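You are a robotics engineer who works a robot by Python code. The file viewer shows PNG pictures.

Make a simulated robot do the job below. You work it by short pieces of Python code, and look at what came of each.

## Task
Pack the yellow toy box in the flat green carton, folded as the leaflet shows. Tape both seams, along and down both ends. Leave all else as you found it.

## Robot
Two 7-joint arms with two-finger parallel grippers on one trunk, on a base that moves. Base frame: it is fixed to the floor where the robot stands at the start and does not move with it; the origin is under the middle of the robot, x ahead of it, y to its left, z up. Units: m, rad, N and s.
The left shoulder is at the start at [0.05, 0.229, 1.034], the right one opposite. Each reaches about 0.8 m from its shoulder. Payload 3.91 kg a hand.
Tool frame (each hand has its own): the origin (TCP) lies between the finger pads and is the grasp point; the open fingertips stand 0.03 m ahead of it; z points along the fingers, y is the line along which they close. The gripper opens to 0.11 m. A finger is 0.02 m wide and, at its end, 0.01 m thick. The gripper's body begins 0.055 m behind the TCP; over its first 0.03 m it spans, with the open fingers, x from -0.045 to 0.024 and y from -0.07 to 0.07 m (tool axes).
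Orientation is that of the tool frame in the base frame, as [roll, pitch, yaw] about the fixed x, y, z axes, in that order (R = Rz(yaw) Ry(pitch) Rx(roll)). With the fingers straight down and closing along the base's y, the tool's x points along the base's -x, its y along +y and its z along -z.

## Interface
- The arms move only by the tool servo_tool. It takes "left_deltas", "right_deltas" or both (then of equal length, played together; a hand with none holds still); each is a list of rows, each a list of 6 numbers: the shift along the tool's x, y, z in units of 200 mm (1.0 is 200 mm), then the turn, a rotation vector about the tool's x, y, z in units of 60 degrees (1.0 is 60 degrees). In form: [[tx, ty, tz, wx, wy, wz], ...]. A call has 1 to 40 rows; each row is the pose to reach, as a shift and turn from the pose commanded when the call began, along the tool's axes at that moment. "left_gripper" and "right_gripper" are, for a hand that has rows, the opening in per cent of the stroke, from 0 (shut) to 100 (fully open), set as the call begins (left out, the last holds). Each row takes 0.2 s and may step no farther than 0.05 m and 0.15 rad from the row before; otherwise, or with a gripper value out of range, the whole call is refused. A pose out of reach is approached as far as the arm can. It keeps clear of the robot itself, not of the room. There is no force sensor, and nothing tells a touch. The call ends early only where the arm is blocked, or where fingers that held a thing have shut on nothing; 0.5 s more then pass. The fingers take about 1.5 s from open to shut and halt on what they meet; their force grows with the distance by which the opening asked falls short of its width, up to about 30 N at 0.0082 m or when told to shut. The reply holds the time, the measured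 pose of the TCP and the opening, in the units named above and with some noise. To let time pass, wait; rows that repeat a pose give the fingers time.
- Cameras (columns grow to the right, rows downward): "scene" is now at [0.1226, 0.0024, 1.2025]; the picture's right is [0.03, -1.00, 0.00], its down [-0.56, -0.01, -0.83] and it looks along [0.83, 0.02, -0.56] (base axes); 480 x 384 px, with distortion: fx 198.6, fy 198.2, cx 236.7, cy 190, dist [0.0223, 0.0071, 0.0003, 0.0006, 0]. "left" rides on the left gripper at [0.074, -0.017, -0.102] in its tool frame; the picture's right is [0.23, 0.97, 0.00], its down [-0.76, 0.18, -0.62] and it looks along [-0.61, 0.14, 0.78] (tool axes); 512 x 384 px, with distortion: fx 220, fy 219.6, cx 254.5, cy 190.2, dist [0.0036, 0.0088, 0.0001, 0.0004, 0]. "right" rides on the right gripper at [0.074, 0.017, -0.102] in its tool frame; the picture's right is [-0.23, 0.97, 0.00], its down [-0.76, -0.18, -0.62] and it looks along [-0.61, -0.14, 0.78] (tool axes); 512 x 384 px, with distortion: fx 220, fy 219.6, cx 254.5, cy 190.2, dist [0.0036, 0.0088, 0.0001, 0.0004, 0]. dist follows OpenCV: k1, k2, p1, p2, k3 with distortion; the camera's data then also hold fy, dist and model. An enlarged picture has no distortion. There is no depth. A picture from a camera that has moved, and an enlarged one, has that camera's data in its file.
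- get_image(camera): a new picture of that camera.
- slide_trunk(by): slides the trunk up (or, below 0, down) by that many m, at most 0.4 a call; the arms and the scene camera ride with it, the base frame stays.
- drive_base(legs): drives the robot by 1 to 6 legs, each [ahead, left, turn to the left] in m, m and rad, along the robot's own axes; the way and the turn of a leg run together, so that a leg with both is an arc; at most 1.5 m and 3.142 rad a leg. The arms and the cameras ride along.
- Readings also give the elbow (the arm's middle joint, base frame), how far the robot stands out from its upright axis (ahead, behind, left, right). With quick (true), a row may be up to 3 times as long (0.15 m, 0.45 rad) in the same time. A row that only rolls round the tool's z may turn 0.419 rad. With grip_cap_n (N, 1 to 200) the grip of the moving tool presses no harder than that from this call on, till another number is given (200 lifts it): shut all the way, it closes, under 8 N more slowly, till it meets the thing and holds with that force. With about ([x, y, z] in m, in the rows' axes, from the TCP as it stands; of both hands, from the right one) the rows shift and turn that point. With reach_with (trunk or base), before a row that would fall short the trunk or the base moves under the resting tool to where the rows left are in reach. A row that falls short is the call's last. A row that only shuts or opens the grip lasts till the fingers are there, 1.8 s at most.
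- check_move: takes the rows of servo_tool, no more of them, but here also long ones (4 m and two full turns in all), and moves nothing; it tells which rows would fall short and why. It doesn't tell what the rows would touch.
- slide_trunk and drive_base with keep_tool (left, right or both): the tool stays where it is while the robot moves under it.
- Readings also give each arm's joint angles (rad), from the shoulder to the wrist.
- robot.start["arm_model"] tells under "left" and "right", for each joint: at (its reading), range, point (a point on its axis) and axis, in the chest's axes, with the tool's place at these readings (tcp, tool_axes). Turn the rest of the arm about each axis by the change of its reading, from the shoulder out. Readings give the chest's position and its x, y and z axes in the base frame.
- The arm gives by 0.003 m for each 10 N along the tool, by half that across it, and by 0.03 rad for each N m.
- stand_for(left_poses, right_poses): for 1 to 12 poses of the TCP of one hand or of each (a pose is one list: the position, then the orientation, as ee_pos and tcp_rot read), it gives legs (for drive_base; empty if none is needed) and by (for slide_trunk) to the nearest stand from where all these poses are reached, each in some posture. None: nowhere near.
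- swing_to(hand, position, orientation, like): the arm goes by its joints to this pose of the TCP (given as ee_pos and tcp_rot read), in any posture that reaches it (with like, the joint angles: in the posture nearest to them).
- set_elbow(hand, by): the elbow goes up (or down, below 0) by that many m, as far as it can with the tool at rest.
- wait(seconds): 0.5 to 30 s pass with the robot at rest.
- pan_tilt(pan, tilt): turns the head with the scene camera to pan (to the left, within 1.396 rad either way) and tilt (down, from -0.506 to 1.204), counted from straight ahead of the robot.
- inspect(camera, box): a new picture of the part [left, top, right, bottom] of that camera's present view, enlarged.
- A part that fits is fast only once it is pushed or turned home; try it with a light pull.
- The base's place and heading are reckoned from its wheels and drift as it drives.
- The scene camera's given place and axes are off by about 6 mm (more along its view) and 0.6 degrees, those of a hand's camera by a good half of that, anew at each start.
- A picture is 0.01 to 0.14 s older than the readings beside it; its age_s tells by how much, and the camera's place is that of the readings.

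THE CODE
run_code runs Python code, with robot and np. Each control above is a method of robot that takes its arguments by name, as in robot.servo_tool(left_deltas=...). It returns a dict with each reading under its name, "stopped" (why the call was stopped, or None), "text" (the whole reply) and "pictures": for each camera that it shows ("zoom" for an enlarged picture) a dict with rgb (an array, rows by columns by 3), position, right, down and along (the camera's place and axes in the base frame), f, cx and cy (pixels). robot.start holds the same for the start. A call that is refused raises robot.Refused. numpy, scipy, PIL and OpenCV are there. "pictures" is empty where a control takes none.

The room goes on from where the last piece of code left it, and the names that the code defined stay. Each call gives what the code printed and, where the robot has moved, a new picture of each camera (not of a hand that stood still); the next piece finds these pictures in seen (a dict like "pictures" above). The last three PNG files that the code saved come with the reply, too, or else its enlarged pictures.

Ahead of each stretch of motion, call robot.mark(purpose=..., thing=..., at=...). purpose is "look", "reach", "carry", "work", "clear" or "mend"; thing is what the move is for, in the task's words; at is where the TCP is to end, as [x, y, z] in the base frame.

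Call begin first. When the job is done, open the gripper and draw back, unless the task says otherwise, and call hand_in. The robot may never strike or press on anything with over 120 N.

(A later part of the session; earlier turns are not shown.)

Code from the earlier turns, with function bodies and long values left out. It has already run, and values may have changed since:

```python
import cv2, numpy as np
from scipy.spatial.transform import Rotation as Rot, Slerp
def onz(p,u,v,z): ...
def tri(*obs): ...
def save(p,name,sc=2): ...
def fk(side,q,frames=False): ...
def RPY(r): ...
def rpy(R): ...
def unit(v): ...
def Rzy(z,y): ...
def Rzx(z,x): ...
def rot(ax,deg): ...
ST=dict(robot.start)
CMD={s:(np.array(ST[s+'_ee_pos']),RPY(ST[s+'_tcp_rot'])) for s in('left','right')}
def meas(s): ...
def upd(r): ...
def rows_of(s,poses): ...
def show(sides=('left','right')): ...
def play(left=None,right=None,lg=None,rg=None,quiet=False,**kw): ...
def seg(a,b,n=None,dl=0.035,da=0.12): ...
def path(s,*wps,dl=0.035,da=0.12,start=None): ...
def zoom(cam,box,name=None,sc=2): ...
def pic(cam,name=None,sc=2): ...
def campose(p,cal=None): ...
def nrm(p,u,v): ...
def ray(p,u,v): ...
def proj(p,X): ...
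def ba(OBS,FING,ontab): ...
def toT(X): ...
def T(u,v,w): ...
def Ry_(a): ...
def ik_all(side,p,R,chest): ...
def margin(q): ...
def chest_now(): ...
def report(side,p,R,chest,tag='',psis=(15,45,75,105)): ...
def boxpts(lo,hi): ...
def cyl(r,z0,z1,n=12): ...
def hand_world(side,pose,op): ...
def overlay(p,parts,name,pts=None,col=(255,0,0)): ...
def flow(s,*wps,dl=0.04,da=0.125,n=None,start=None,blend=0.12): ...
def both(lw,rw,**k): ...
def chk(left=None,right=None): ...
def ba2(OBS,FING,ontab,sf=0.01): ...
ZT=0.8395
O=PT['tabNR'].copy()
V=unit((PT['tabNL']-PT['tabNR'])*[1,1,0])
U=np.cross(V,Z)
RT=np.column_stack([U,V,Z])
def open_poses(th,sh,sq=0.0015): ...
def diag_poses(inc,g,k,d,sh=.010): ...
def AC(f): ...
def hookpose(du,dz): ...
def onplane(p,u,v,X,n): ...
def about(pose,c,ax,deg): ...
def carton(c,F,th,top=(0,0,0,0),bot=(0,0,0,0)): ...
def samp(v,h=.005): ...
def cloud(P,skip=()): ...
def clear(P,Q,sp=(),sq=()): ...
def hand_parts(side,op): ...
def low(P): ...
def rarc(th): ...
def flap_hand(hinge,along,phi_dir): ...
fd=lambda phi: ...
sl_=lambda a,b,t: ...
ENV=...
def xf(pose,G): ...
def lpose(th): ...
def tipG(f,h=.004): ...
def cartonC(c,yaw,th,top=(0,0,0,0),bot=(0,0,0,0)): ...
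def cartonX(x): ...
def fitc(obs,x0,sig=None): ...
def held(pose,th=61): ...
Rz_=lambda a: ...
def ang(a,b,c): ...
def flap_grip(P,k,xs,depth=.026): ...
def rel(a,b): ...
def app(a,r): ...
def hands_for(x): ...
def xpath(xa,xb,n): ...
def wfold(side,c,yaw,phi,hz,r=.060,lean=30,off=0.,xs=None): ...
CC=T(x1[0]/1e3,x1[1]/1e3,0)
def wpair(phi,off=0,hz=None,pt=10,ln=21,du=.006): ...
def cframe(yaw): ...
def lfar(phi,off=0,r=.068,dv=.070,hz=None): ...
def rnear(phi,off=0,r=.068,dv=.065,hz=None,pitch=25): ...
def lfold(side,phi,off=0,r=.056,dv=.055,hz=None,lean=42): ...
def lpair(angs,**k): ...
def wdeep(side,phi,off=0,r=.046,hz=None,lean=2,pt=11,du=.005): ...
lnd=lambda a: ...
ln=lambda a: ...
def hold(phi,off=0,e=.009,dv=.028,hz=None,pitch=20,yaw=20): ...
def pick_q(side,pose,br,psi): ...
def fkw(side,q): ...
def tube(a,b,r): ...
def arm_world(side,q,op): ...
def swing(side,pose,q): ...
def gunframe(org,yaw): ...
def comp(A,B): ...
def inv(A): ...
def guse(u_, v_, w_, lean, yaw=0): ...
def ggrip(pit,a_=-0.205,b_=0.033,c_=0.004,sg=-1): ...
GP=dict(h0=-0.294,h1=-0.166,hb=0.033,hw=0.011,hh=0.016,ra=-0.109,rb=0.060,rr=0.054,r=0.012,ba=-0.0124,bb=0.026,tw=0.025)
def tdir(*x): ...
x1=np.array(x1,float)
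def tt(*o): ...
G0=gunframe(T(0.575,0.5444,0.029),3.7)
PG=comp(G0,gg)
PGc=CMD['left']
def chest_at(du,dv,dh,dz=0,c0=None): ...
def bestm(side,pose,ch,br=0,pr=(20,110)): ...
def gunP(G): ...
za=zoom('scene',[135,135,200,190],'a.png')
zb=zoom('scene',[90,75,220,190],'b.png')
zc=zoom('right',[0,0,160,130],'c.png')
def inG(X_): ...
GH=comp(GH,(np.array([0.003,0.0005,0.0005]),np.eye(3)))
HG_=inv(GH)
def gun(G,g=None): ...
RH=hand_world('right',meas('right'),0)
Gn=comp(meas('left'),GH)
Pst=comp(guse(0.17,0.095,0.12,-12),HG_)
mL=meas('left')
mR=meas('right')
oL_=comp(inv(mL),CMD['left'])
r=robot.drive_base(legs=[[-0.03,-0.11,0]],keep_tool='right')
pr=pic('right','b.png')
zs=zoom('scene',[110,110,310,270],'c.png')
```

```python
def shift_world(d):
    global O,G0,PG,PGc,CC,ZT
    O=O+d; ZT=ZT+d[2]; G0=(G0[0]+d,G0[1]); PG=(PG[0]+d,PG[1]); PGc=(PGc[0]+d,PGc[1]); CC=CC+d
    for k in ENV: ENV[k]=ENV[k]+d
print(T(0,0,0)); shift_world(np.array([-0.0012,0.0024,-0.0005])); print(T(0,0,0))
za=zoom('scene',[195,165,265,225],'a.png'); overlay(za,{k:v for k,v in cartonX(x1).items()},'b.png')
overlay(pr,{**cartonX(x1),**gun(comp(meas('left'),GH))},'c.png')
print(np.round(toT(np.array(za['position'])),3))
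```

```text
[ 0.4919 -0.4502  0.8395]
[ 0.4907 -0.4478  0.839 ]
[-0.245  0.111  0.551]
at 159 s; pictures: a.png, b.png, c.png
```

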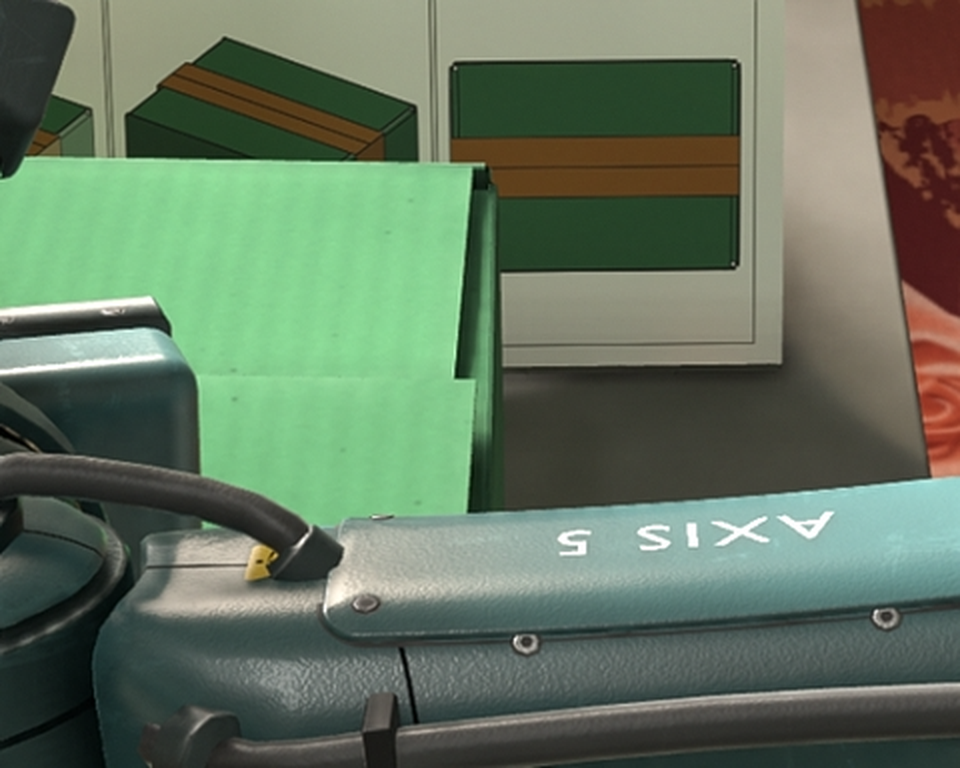

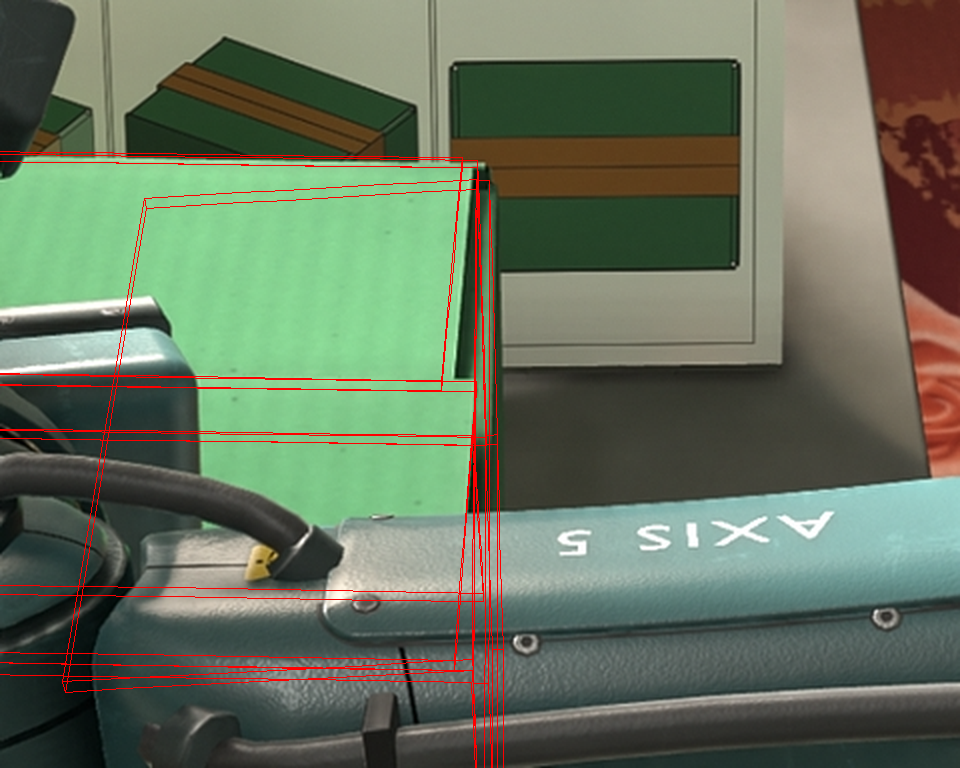

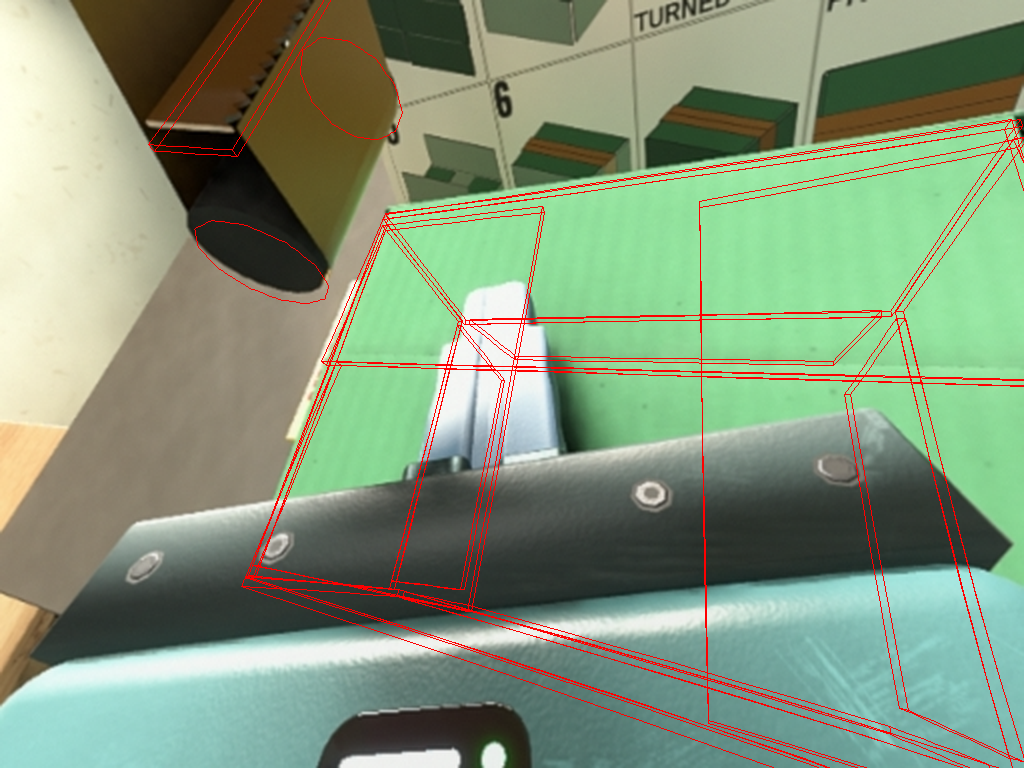

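```python
for p_,u_,v_,w_ in [(za,465,378,.175),(za,497,400,.168),(za,200,374,.175),(pr,335,352,.175),(pr,560,358,.175),(pr,1020,367,.175),(zs,145,513,.174),(pr,385,208,.174)]:
    print(np.round(toT(onz(p_,u_,v_,O[2]+w_)),4))
def gp_(v_,w_,l_,du=0):
    return comp(guse(SU+(v_-0.238)*np.tan(np.radians(-SY))+du,v_,w_,l_,SY),HG_)
SU=0.172; SY=-1.0
fl=flow('left',gp_(0.17,0.25,8,0.005),gp_(0.09,0.205,-6),gp_(0.092,0.14,-12),gp_(0.105,0.125,-12),dl=0.03)
print(len(fl),chk(left=fl))
ENVa=dict(ENV); ENVa.update({'c_'+k:v for k,v in cartonX(x1).items()}); RA=arm_world('right',np.array(ST['right_joint angles']),0); ENVa.update({'R_'+k:v for k,v in RA.items()})
ch=chest_now()
for p_ in fl[::2]+[fl[-1]]:
    Gn=comp(p_,GH); print(np.round(toT(p_[0]),3),np.round(toT(Gn[0]),3),clear(gunP(Gn),ENVa),clear(hand_world('left',p_,.022),RA),bestm('left',p_,ch))
```

```text
[0.1699 0.1305 0.175 ]
[0.1704 0.1237 0.168 ]
[0.1711 0.1881 0.175 ]
[0.1778 0.344  0.175 ]
[0.1746 0.2497 0.175 ]
[0.1719 0.1458 0.175 ]
[0.0896 0.3456 0.174 ]
[0.2579 0.3491 0.174 ]
every row is in reach
16 True
[0.171 0.329 0.445] [0.18  0.28  0.247] 28 roller/R_f- >60 (0.53, 60)
[0.169 0.274 0.448] [0.178 0.242 0.246] 26 roller/R_f+ >60 (0.53, 69)
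[0.168 0.218 0.452] [0.177 0.205 0.247] 19 roller/R_rail >60 (0.58, 81)
[0.166 0.163 0.452] [0.176 0.169 0.248] 20 roller/R_rail >60 (0.67, 96)
[0.163 0.112 0.433] [0.173 0.137 0.23 ] 40 roller/R_rail >60 (0.68, 102)
[0.161 0.06  0.412] [0.171 0.105 0.212] 31 roller/c_t0 >60 (0.51, 96)
[0.159 0.029 0.374] [0.169 0.091 0.179] 22 roller/c_w1 >60 (0.38, 93)
[0.159 0.025 0.323] [0.17  0.099 0.132] 13 roller/c_w1 38 bump/fore (0.35, 96)
[0.159 0.031 0.316] [0.17  0.105 0.125] 7 roller/c_w1 32 bump/fore (0.36, 99)
at 159 s; pictures: scene
```

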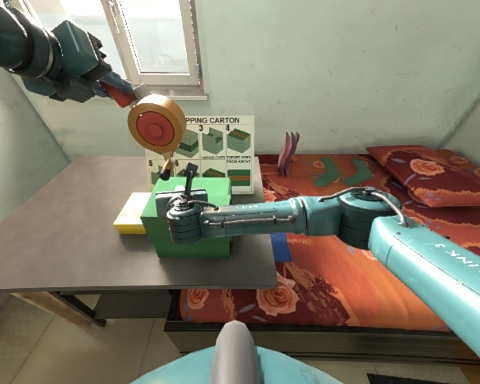

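```python
SU=0.173; SY=-1.2
fl=flow('left',gp_(0.17,0.25,8,0.005),gp_(0.09,0.205,-6),gp_(0.092,0.145,-12),gp_(0.105,0.125,-12),dl=0.03)
q_=pick_q('left',fl[-1],0,90); print(clear(arm_world('left',np.array(q_),.022),RA))
play(left=fl)
def gstat():
    m=meas('left'); c=CMD['left']; Gm=comp(m,GH); Gc=comp(c,GH)
    e=Rot.from_matrix(m[1]@c[1].T).as_rotvec()
    mr=meas('right')
    print('roller meas',np.round(toT(Gm[0]),4),'d mm',np.round(RT.T@(Gm[0]-Gc[0])*1000,1),'tcp d',np.round(RT.T@(m[0]-c[0])*1000,1),'rot',np.round(np.degrees(RT.T@e),2),'open',ST['left_opening'],'| R',np.round(toT(mr[0]),4))
gstat()
plA=pic('left'); zs=zoom('scene',[170,110,330,250],'c.png'); pr=pic('right','b.png')
```

```text
33 bump/fore
left p [ 0.6495 -0.4004  1.1571] err mm [ 4.2 -2.   2.5] rot err [-0.1 -0.2  0.1] open 0.0218 q [1.826, -0.047, -1.721, 1.562, 0.883, -1.58, -1.627] elb [0.4434, -0.1419, 1.3079]
t 163.5 chest [0.1185, -0.3799, 1.2328] base [0.1186, -0.3795, 0.127] stopped None
roller meas [0.1747 0.102  0.1273] d mm [ 4.5 -3.   2.3] tcp d [ 4.  -2.5  2.5] rot [-0.16 -0.19  0.06] open 0.0218 | R [0.1594 0.2595 0.1953]
at 164 s; pictures: scene, left, c.png, b.png
```

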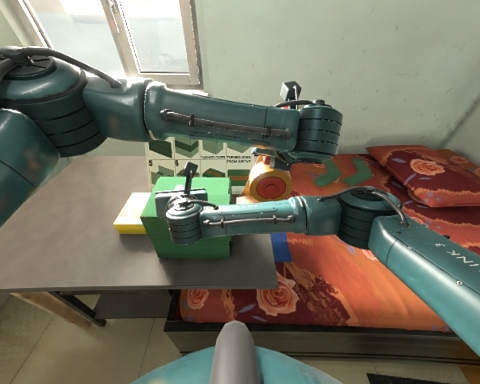

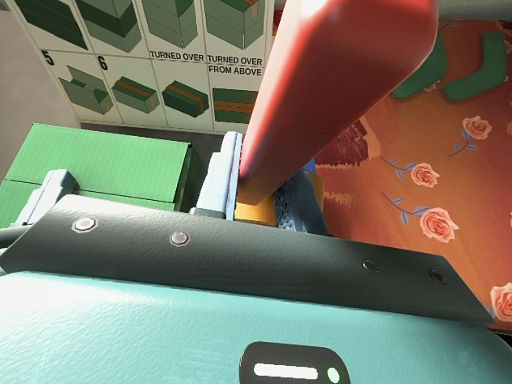

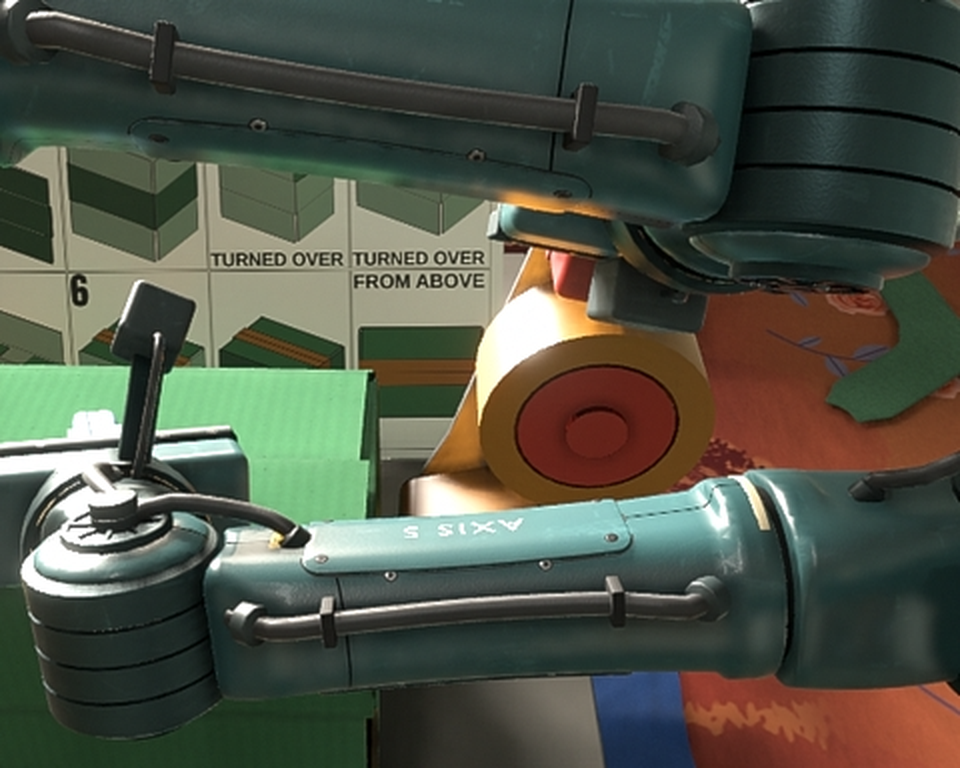

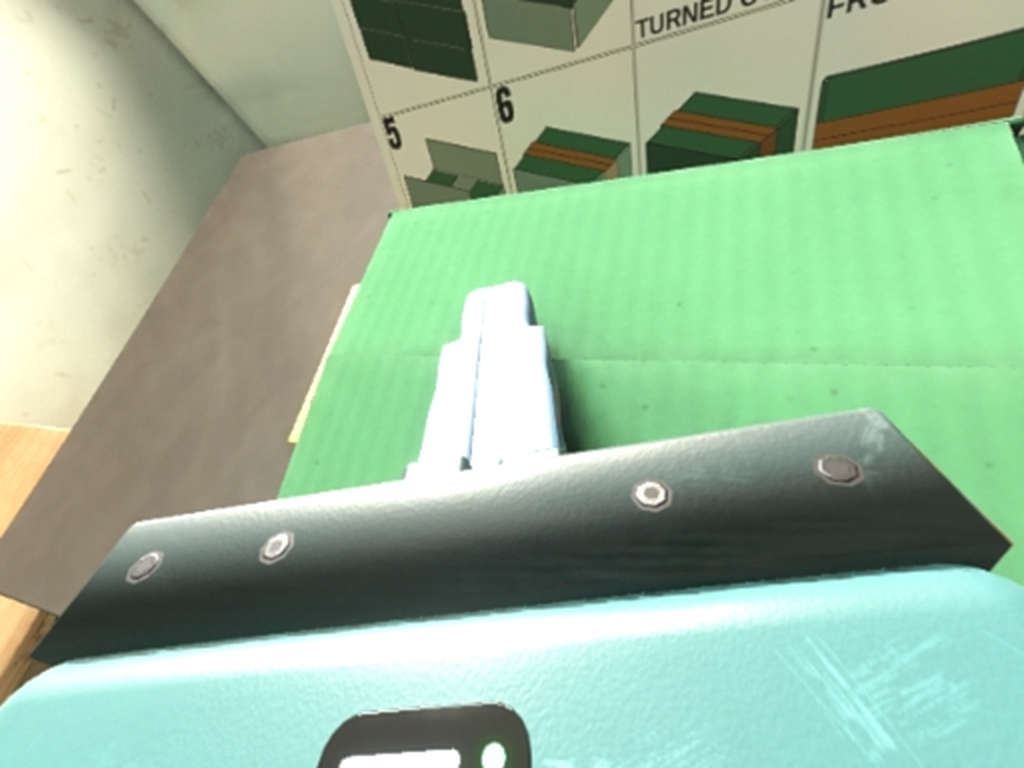

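```python
show(); print(np.round(np.degrees(Rot.from_matrix(meas('right')[1]@mR[1].T).as_rotvec()),2))
Gn=comp(meas('left'),GH)
za=zoom('scene',[205,165,285,225],'a.png'); overlay(za,{**gun(Gn),'w':cartonX(x1)['w1']},'b.png')
zb=zoom('left',[0,100,220,265],'c.png'); overlay(zb,{**gun(Gn),**{k:v for k,v in cartonX(x1).items() if k in('t0','t2','w1')}},'c.png')
```

```text
left p [ 0.6495 -0.4004  1.1571] err mm [ 4.2 -2.   2.5] rot err [-0.1 -0.2  0.1] open 0.0218 q [1.826, -0.047, -1.721, 1.562, 0.883, -1.58, -1.627] elb [0.4434, -0.1419, 1.3079]
right p [ 0.6182 -0.1712  1.0343] err mm [1.3 1.8 9.5] rot err [ 0.1 -0.3 -0.2] open 0.0 q [1.251, 0.009, -1.646, 1.58, 0.063, -1.248, -1.477] elb [0.4841, -0.5456, 1.1354]
t 163.5 chest [0.1185, -0.3799, 1.2328] base [0.1186, -0.3795, 0.127] stopped None
[ 0.07 -0.22 -0.12]
at 164 s; pictures: a.png, b.png, c.png
```

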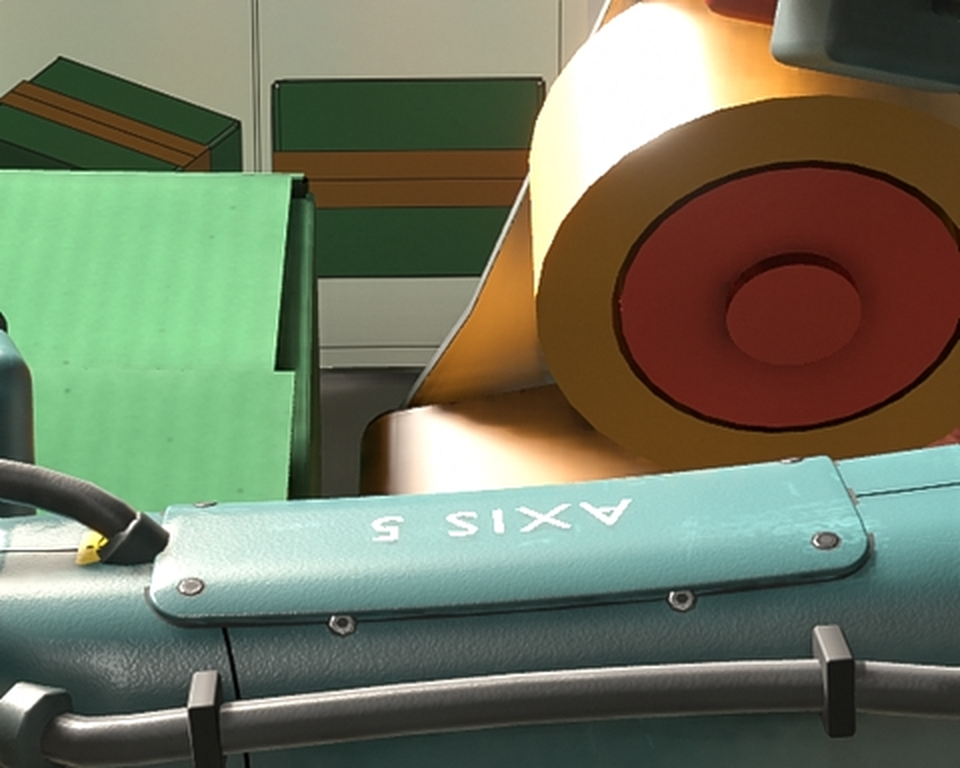

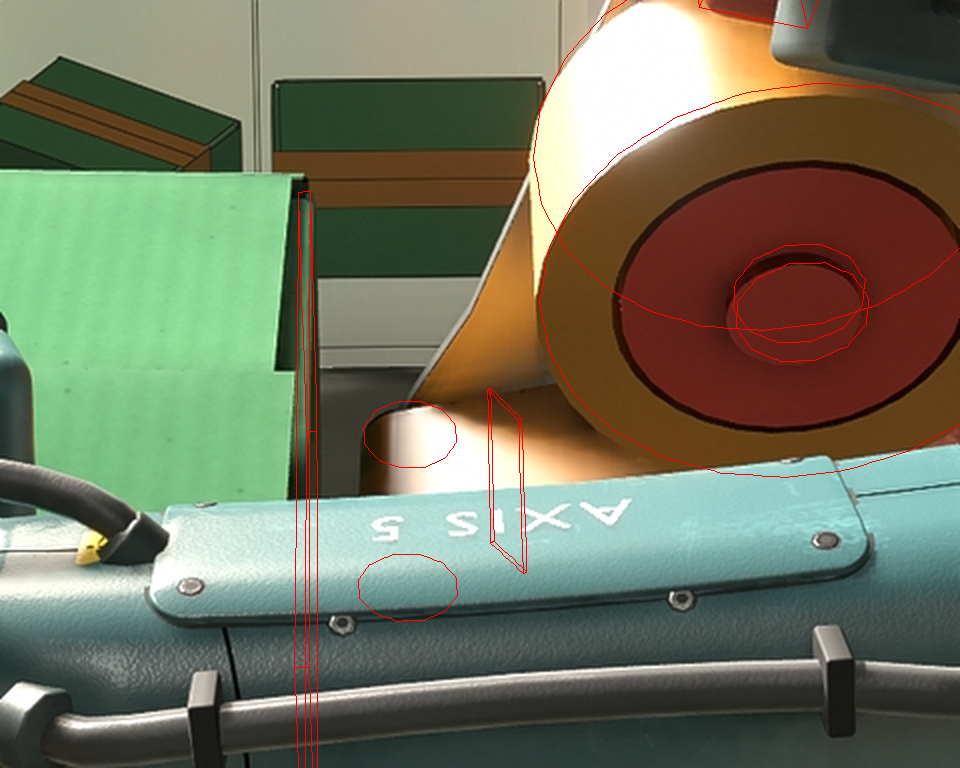

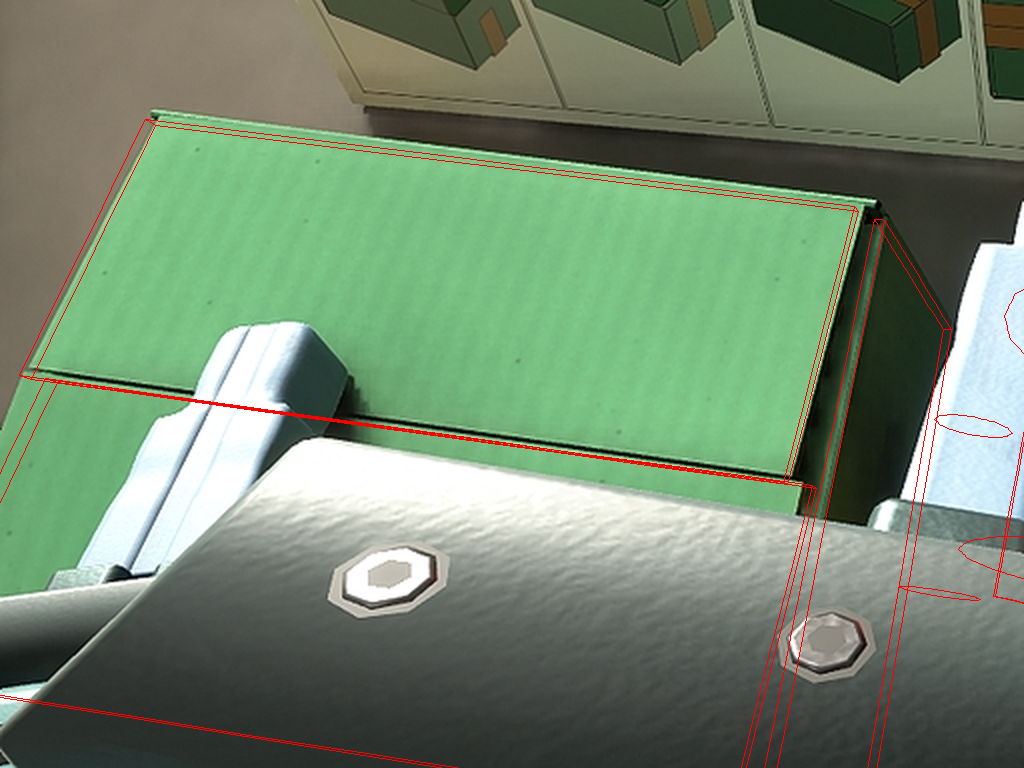

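```python
OFF=np.array([-0.0038,0.003,-0.0023])
def gp_(v_,w_,l_,du=0):
    P=comp(guse(SU+(v_-SV)*np.tan(np.radians(-SY))+du,v_,w_,l_,SY),HG_); return (P[0]+RT@OFF,P[1])
SV=0.238
robot.mark(purpose='work',thing='tape on the bottom seam',at=list(map(float,gp_(0.365,0.10,75)[0])))
play(left=[gp_(0.107,0.126,-12),gp_(0.112,0.125,-12),gp_(0.115,0.125,-12),gp_(0.118,0.125,-12)],quiet=True); gstat()
def hshift(p0,p1,box=(380,0,460,90)):
    a=cv2.cvtColor(p0['rgb'],cv2.COLOR_RGB2LAB)[box[1]:box[3],box[0]:box[2],1].astype(np.float32)
    b=cv2.cvtColor(p1['rgb'],cv2.COLOR_RGB2LAB)[box[1]:box[3],box[0]:box[2],1].astype(np.float32)
    return np.round(cv2.phaseCorrelate(a,b)[0],1)
Gn=comp(meas('left'),GH)
za=zoom('scene',[205,165,285,225],'a.png'); overlay(za,{'r':gun(Gn)['roller']},'a.png')
zb=zoom('left',[0,100,220,265],'c.png')
```

```text
roller meas [0.1674 0.1142 0.1241] d mm [ 0.7 -6.8  1.4] tcp d [ 0.7 -2.9  2.8] rot [-1.16 -0.02  0.06] open 0.0218 | R [0.1594 0.2596 0.1954]
at 165 s; pictures: scene, left, a.png, c.png
```

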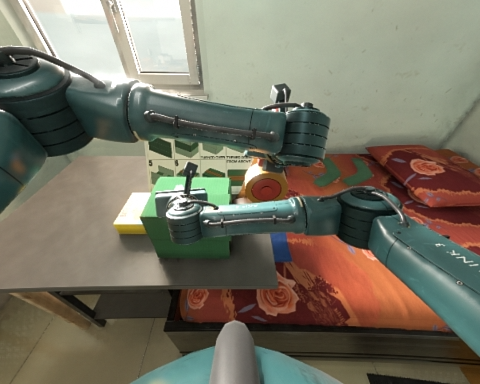

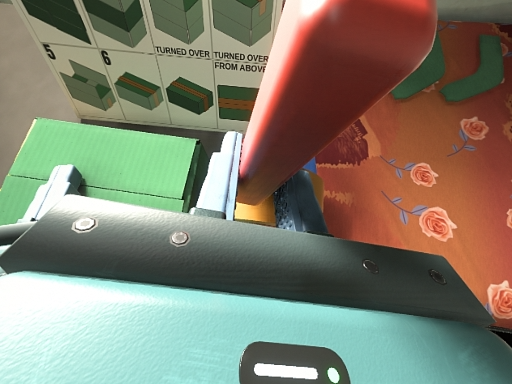

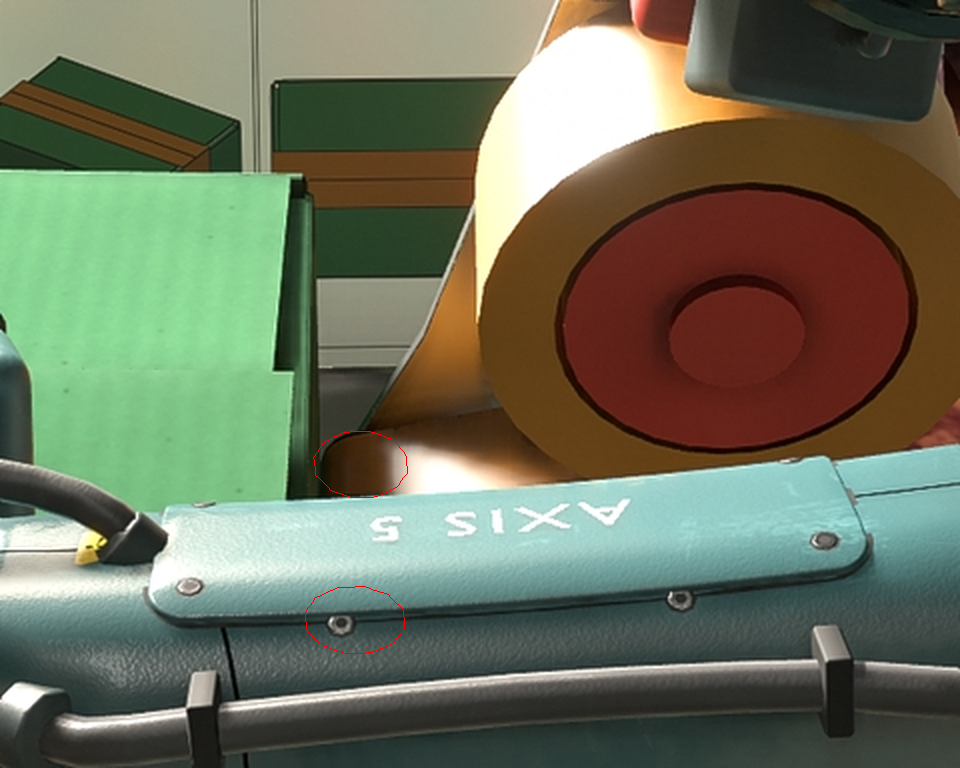

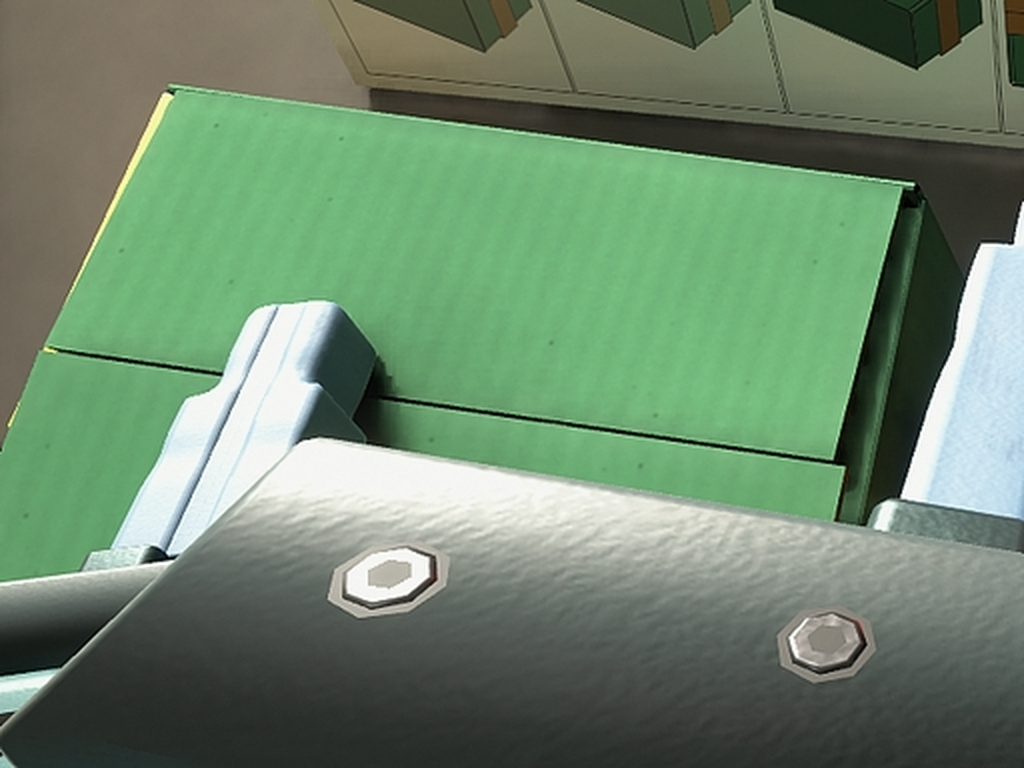

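```python
OFF[0]=-0.002
play(left=[gp_(0.121,0.125,-12),gp_(0.121,0.130,-12),gp_(0.121,0.138,-12),gp_(0.121,0.146,-12),gp_(0.121,0.154,-12),gp_(0.121,0.161,-12)],quiet=True); gstat()
Gn=comp(meas('left'),GH)
za=zoom('scene',[205,165,285,225],'a.png')
zb=zoom('left',[100,100,260,220],'c.png'); zs=zoom('scene',[130,150,290,280],'b.png')
```

```text
roller meas [0.171  0.1157 0.1591] d mm [ 2.5 -8.3  0.4] tcp d [ 1.7 -2.1  2.7] rot [-1.85 -0.19 -0.13] open 0.0218 | R [0.16   0.26   0.1959]
at 166 s; pictures: scene, left, a.png, c.png, b.png
```

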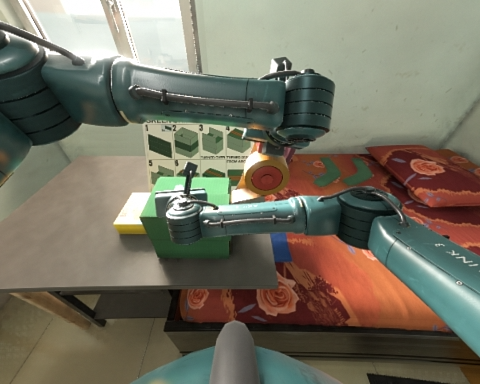

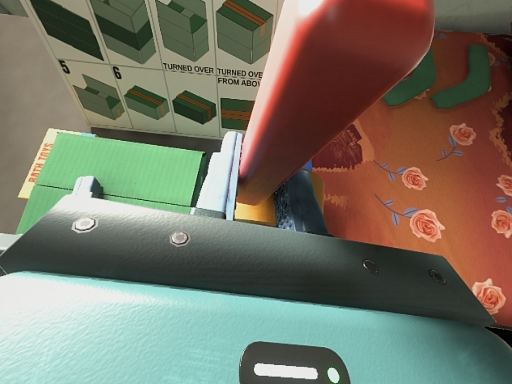

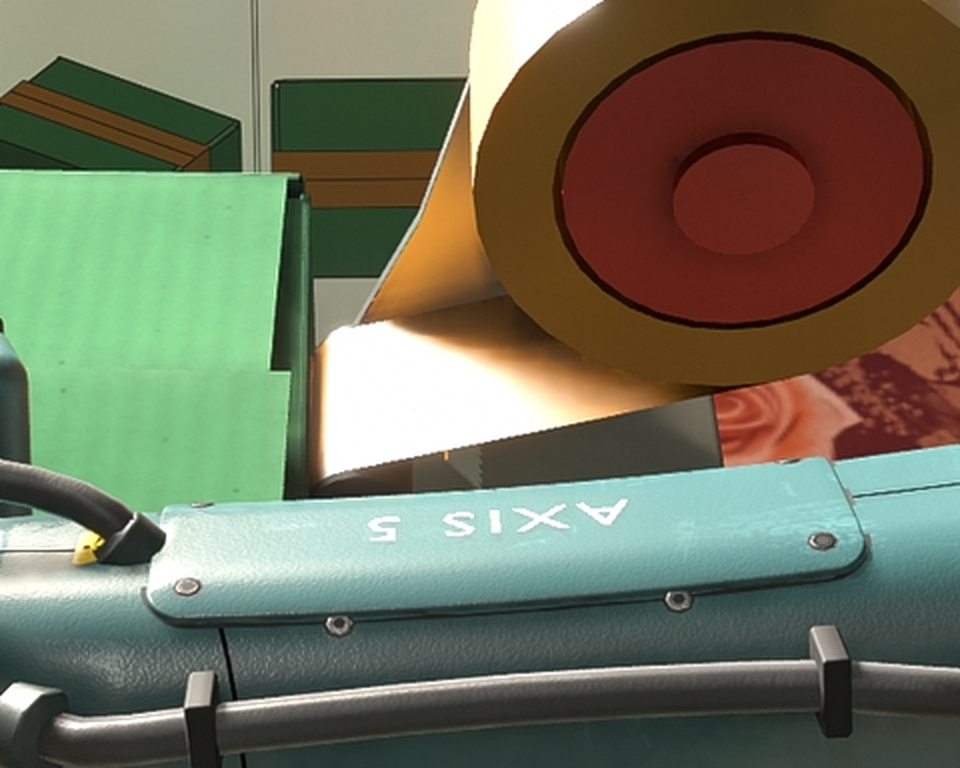

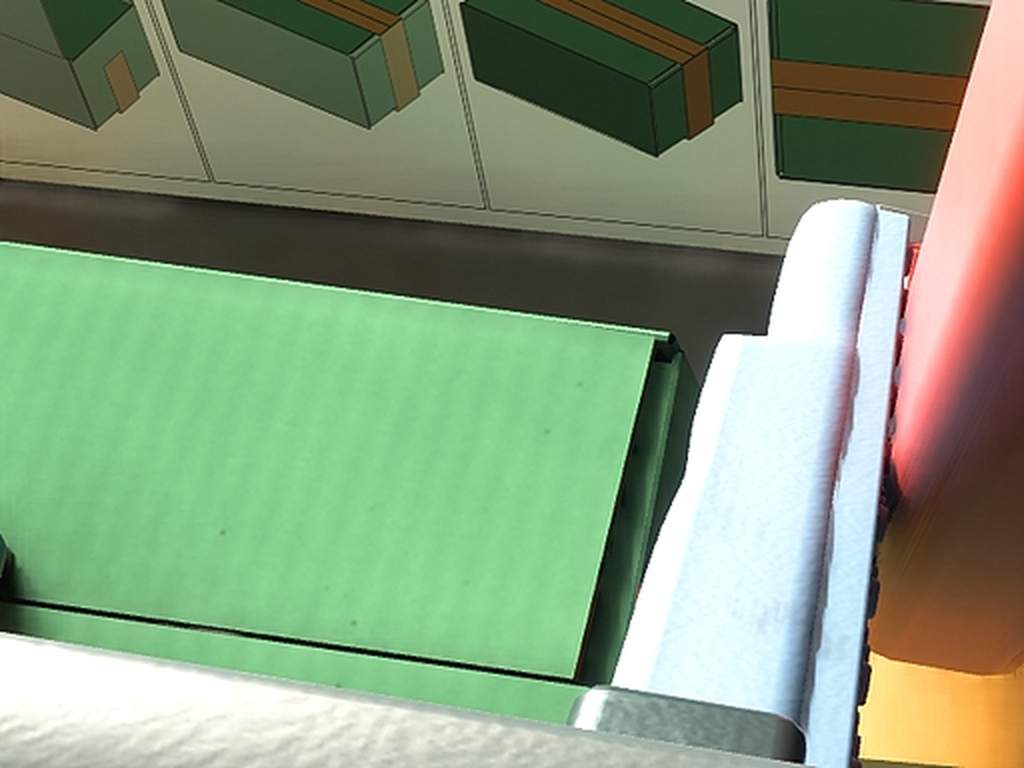

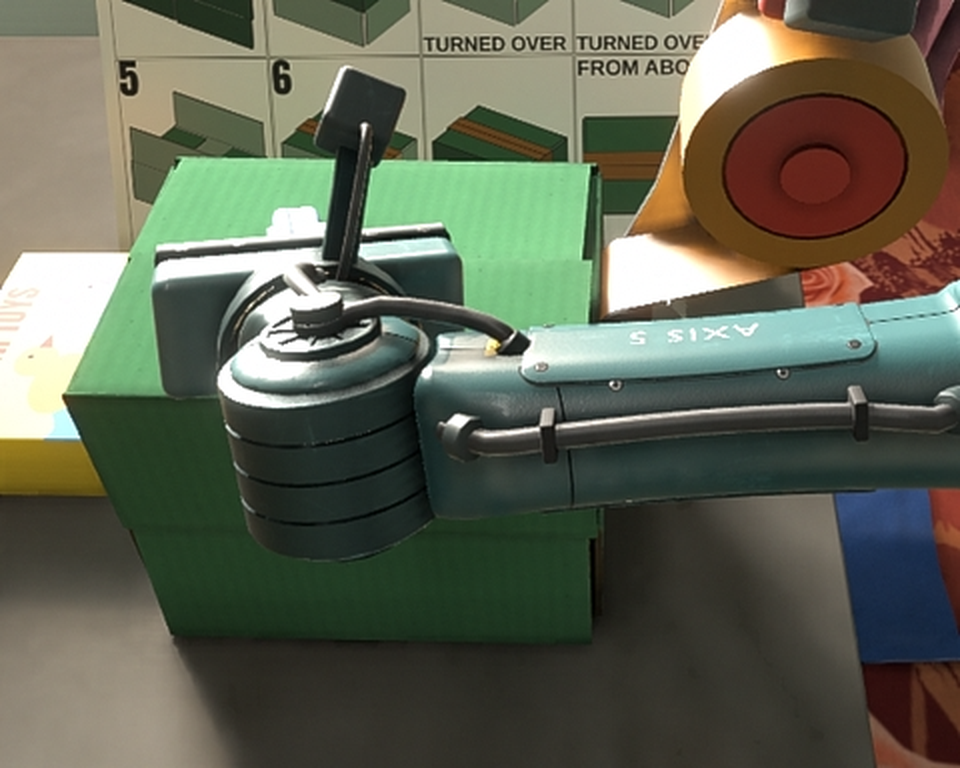

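```python
pts_=[(0.121,0.167,-12),(0.1215,0.173,-12),(0.1235,0.178,-11.5),(0.1275,0.182,-11),(0.133,0.1845,-10),(0.141,0.185,-9),(0.150,0.185,-8),(0.158,0.185,-7)]
play(left=[gp_(*a_) for a_ in pts_],quiet=True); gstat()
Gn=comp(meas('left'),GH)
za=zoom('scene',[185,165,265,225],'a.png'); pr=pic('right','b.png')
```

```text
roller meas [0.17   0.1508 0.185 ] d mm [  0.7 -10.2   2.3] tcp d [-0.  -3.7  4. ] rot [-1.89 -0.21  0.03] open 0.0218 | R [0.1581 0.2609 0.1959]
at 168 s; pictures: scene, left, a.png, b.png
```

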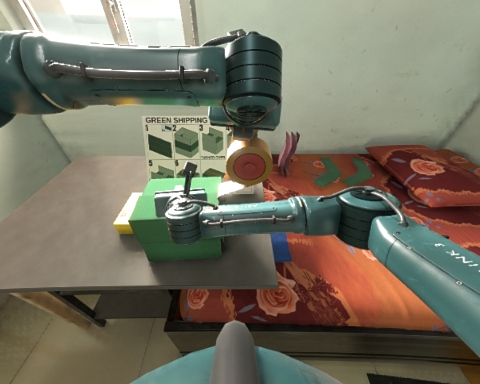

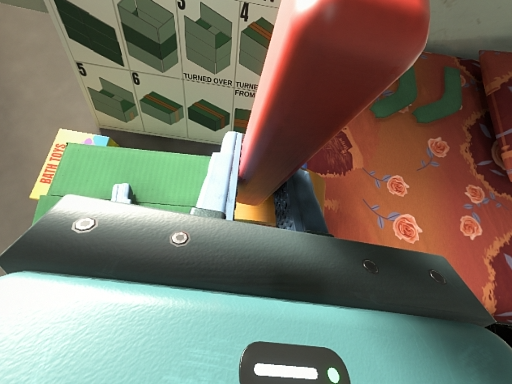

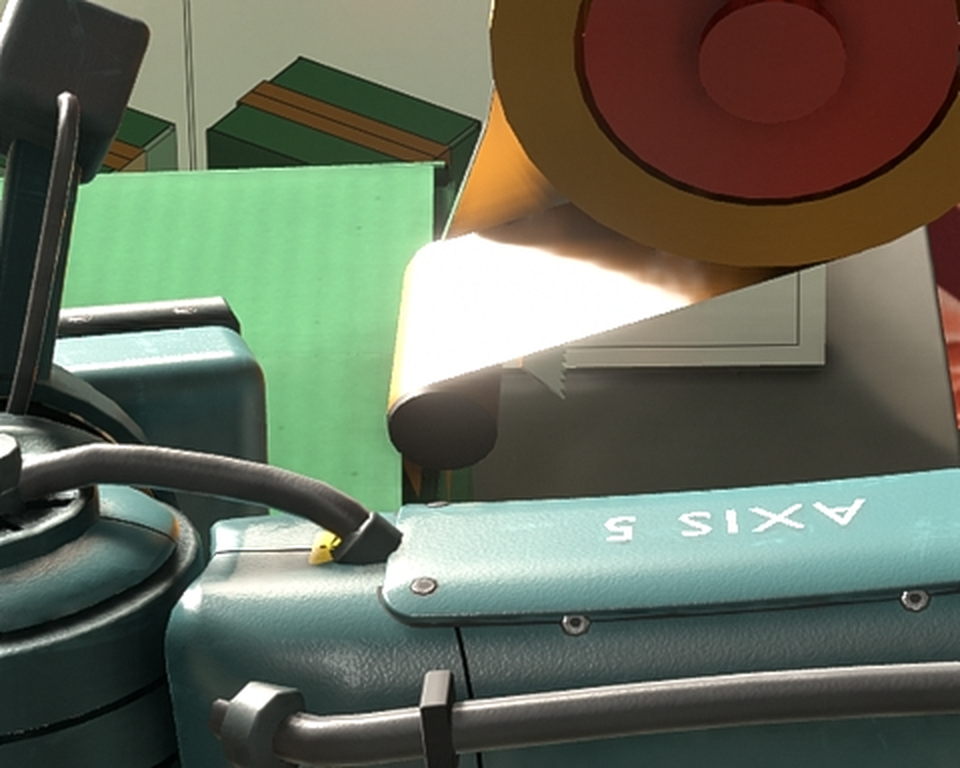

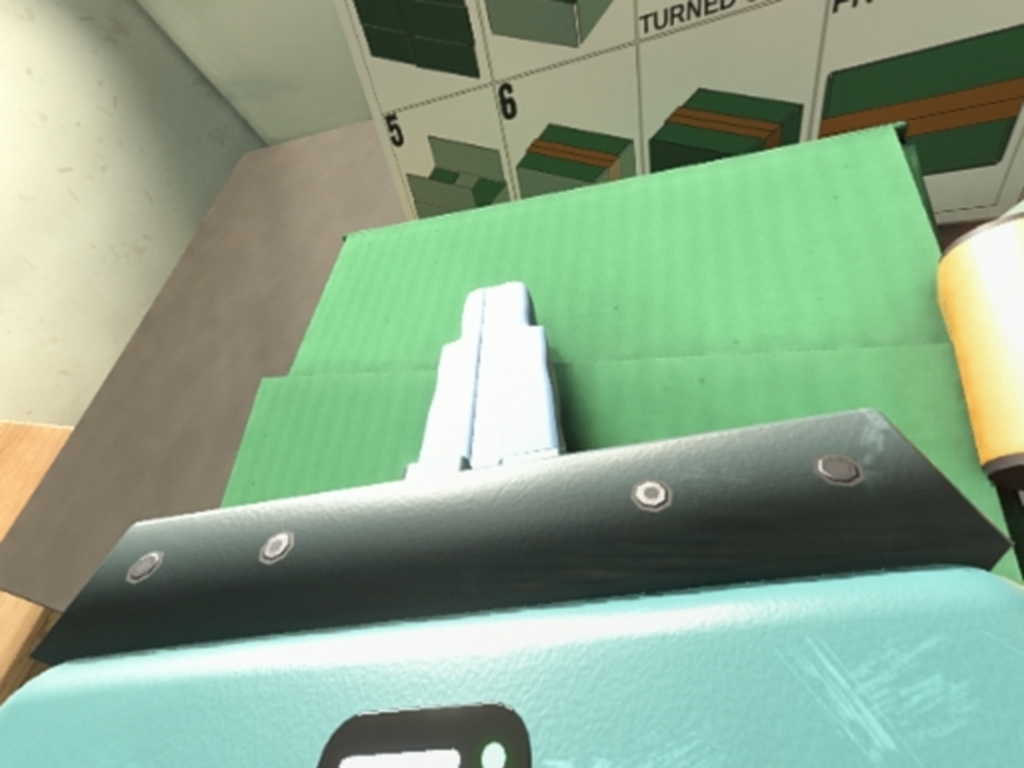

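```python
show()
zs=zoom('scene',[120,160,260,272],'a.png'); zb=zoom('left',[10,100,230,265],'b.png'); zc=zoom('scene',[205,180,245,212],'c.png')
P_=cartonX(x1)
for k_ in ('t0','t2','w0','w2','b0'): print(k_,[tuple(np.round(toT(x_),3)) for x_ in P_[k_]])
```

```text
left p [ 0.6365 -0.3297  1.2221] err mm [ 0.4 -3.7  4. ] rot err [-1.8 -0.4  0. ] open 0.0218 q [1.899, 0.232, -1.593, 1.785, 0.944, -1.574, -1.656] elb [0.4221, -0.061, 1.3312]
right p [ 0.6168 -0.17    1.0349] err mm [-0.1  3.  10.1] rot err [ 0.2 -0.1 -0.1] open 0.0 q [1.251, 0.007, -1.646, 1.578, 0.066, -1.246, -1.477] elb [0.4854, -0.5468, 1.1327]
t 168.3 chest [0.1184, -0.38, 1.2328] base [0.1186, -0.3795, 0.127] stopped None
t0 [(np.float64(0.093), np.float64(0.344), np.float64(0.176)), (np.float64(0.173), np.float64(0.341), np.float64(0.175)), (np.float64(0.093), np.float64(0.344), np.float64(0.173)), (np.float64(0.173), np.float64(0.341), np.float64(0.172)), (np.float64(0.088), np.float64(0.13), np.float64(0.177)), (np.float64(0.168), np.float64(0.128), np.float64(0.176)), (np.float64(0.088), np.float64(0.13), np.float64(0.174)), (np.float64(0.168), np.float64(0.128), np.float64(0.173))]
t2 [(np.float64(0.248), np.float64(0.134), np.float64(0.175)), (np.float64(0.168), np.float64(0.136), np.float64(0.176)), (np.float64(0.248), np.float64(0.134), np.float64(0.172)), (np.float64(0.168), np.float64(0.136), np.float64(0.173)), (np.float64(0.253), np.float64(0.347), np.float64(0.174)), (np.float64(0.173), np.float64(0.349), np.float64(0.175)), (np.float64(0.253), np.float64(0.347), np.float64(0.171)), (np.float64(0.173), np.float64(0.349), np.float64(0.172))]
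w0 [(np.float64(0.09), np.float64(0.347), np.float64(0.081)), (np.float64(0.09), np.float64(0.347), np.float64(0.173)), (np.float64(0.093), np.float64(0.347), np.float64(0.081)), (np.float64(0.093), np.float64(0.347), np.float64(0.173)), (np.float64(0.084), np.float64(0.126), np.float64(0.082)), (np.float64(0.085), np.float64(0.127), np.float64(0.174)), (np.float64(0.087), np.float64(0.126), np.float64(0.082)), (np.float64(0.088), np.float64(0.127), np.float64(0.174))]
w2 [(np.float64(0.25), np.float64(0.13), np.float64(0.08)), (np.float64(0.251), np.float64(0.13), np.float64(0.172)), (np.float64(0.247), np.float64(0.13), np.float64(0.08)), (np.float64(0.248), np.float64(0.13), np.float64(0.172)), (np.float64(0.256), np.float64(0.35), np.float64(0.079)), (np.float64(0.256), np.float64(0.35), np.float64(0.171)), (np.float64(0.253), np.float64(0.35), np.float64(0.079)), (np.float64(0.253), np.float64(0.35), np.float64(0.171))]
b0 [(np.float64(0.09), np.float64(0.343), np.float64(0.081)), (np.float64(0.084), np.float64(0.343), np.float64(0.001)), (np.float64(0.093), np.float64(0.343), np.float64(0.081)), (np.float64(0.087), np.float64(0.343), np.float64(0.001)), (np.float64(0.084), np.float64(0.13), np.float64(0.082)), (np.float64(0.079), np.float64(0.13), np.float64(0.002)), (np.float64(0.087), np.float64(0.13), np.float64(0.082)), (np.float64(0.082), np.float64(0.13), np.float64(0.002))]
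at 168 s; pictures: a.png, b.png, c.png
```

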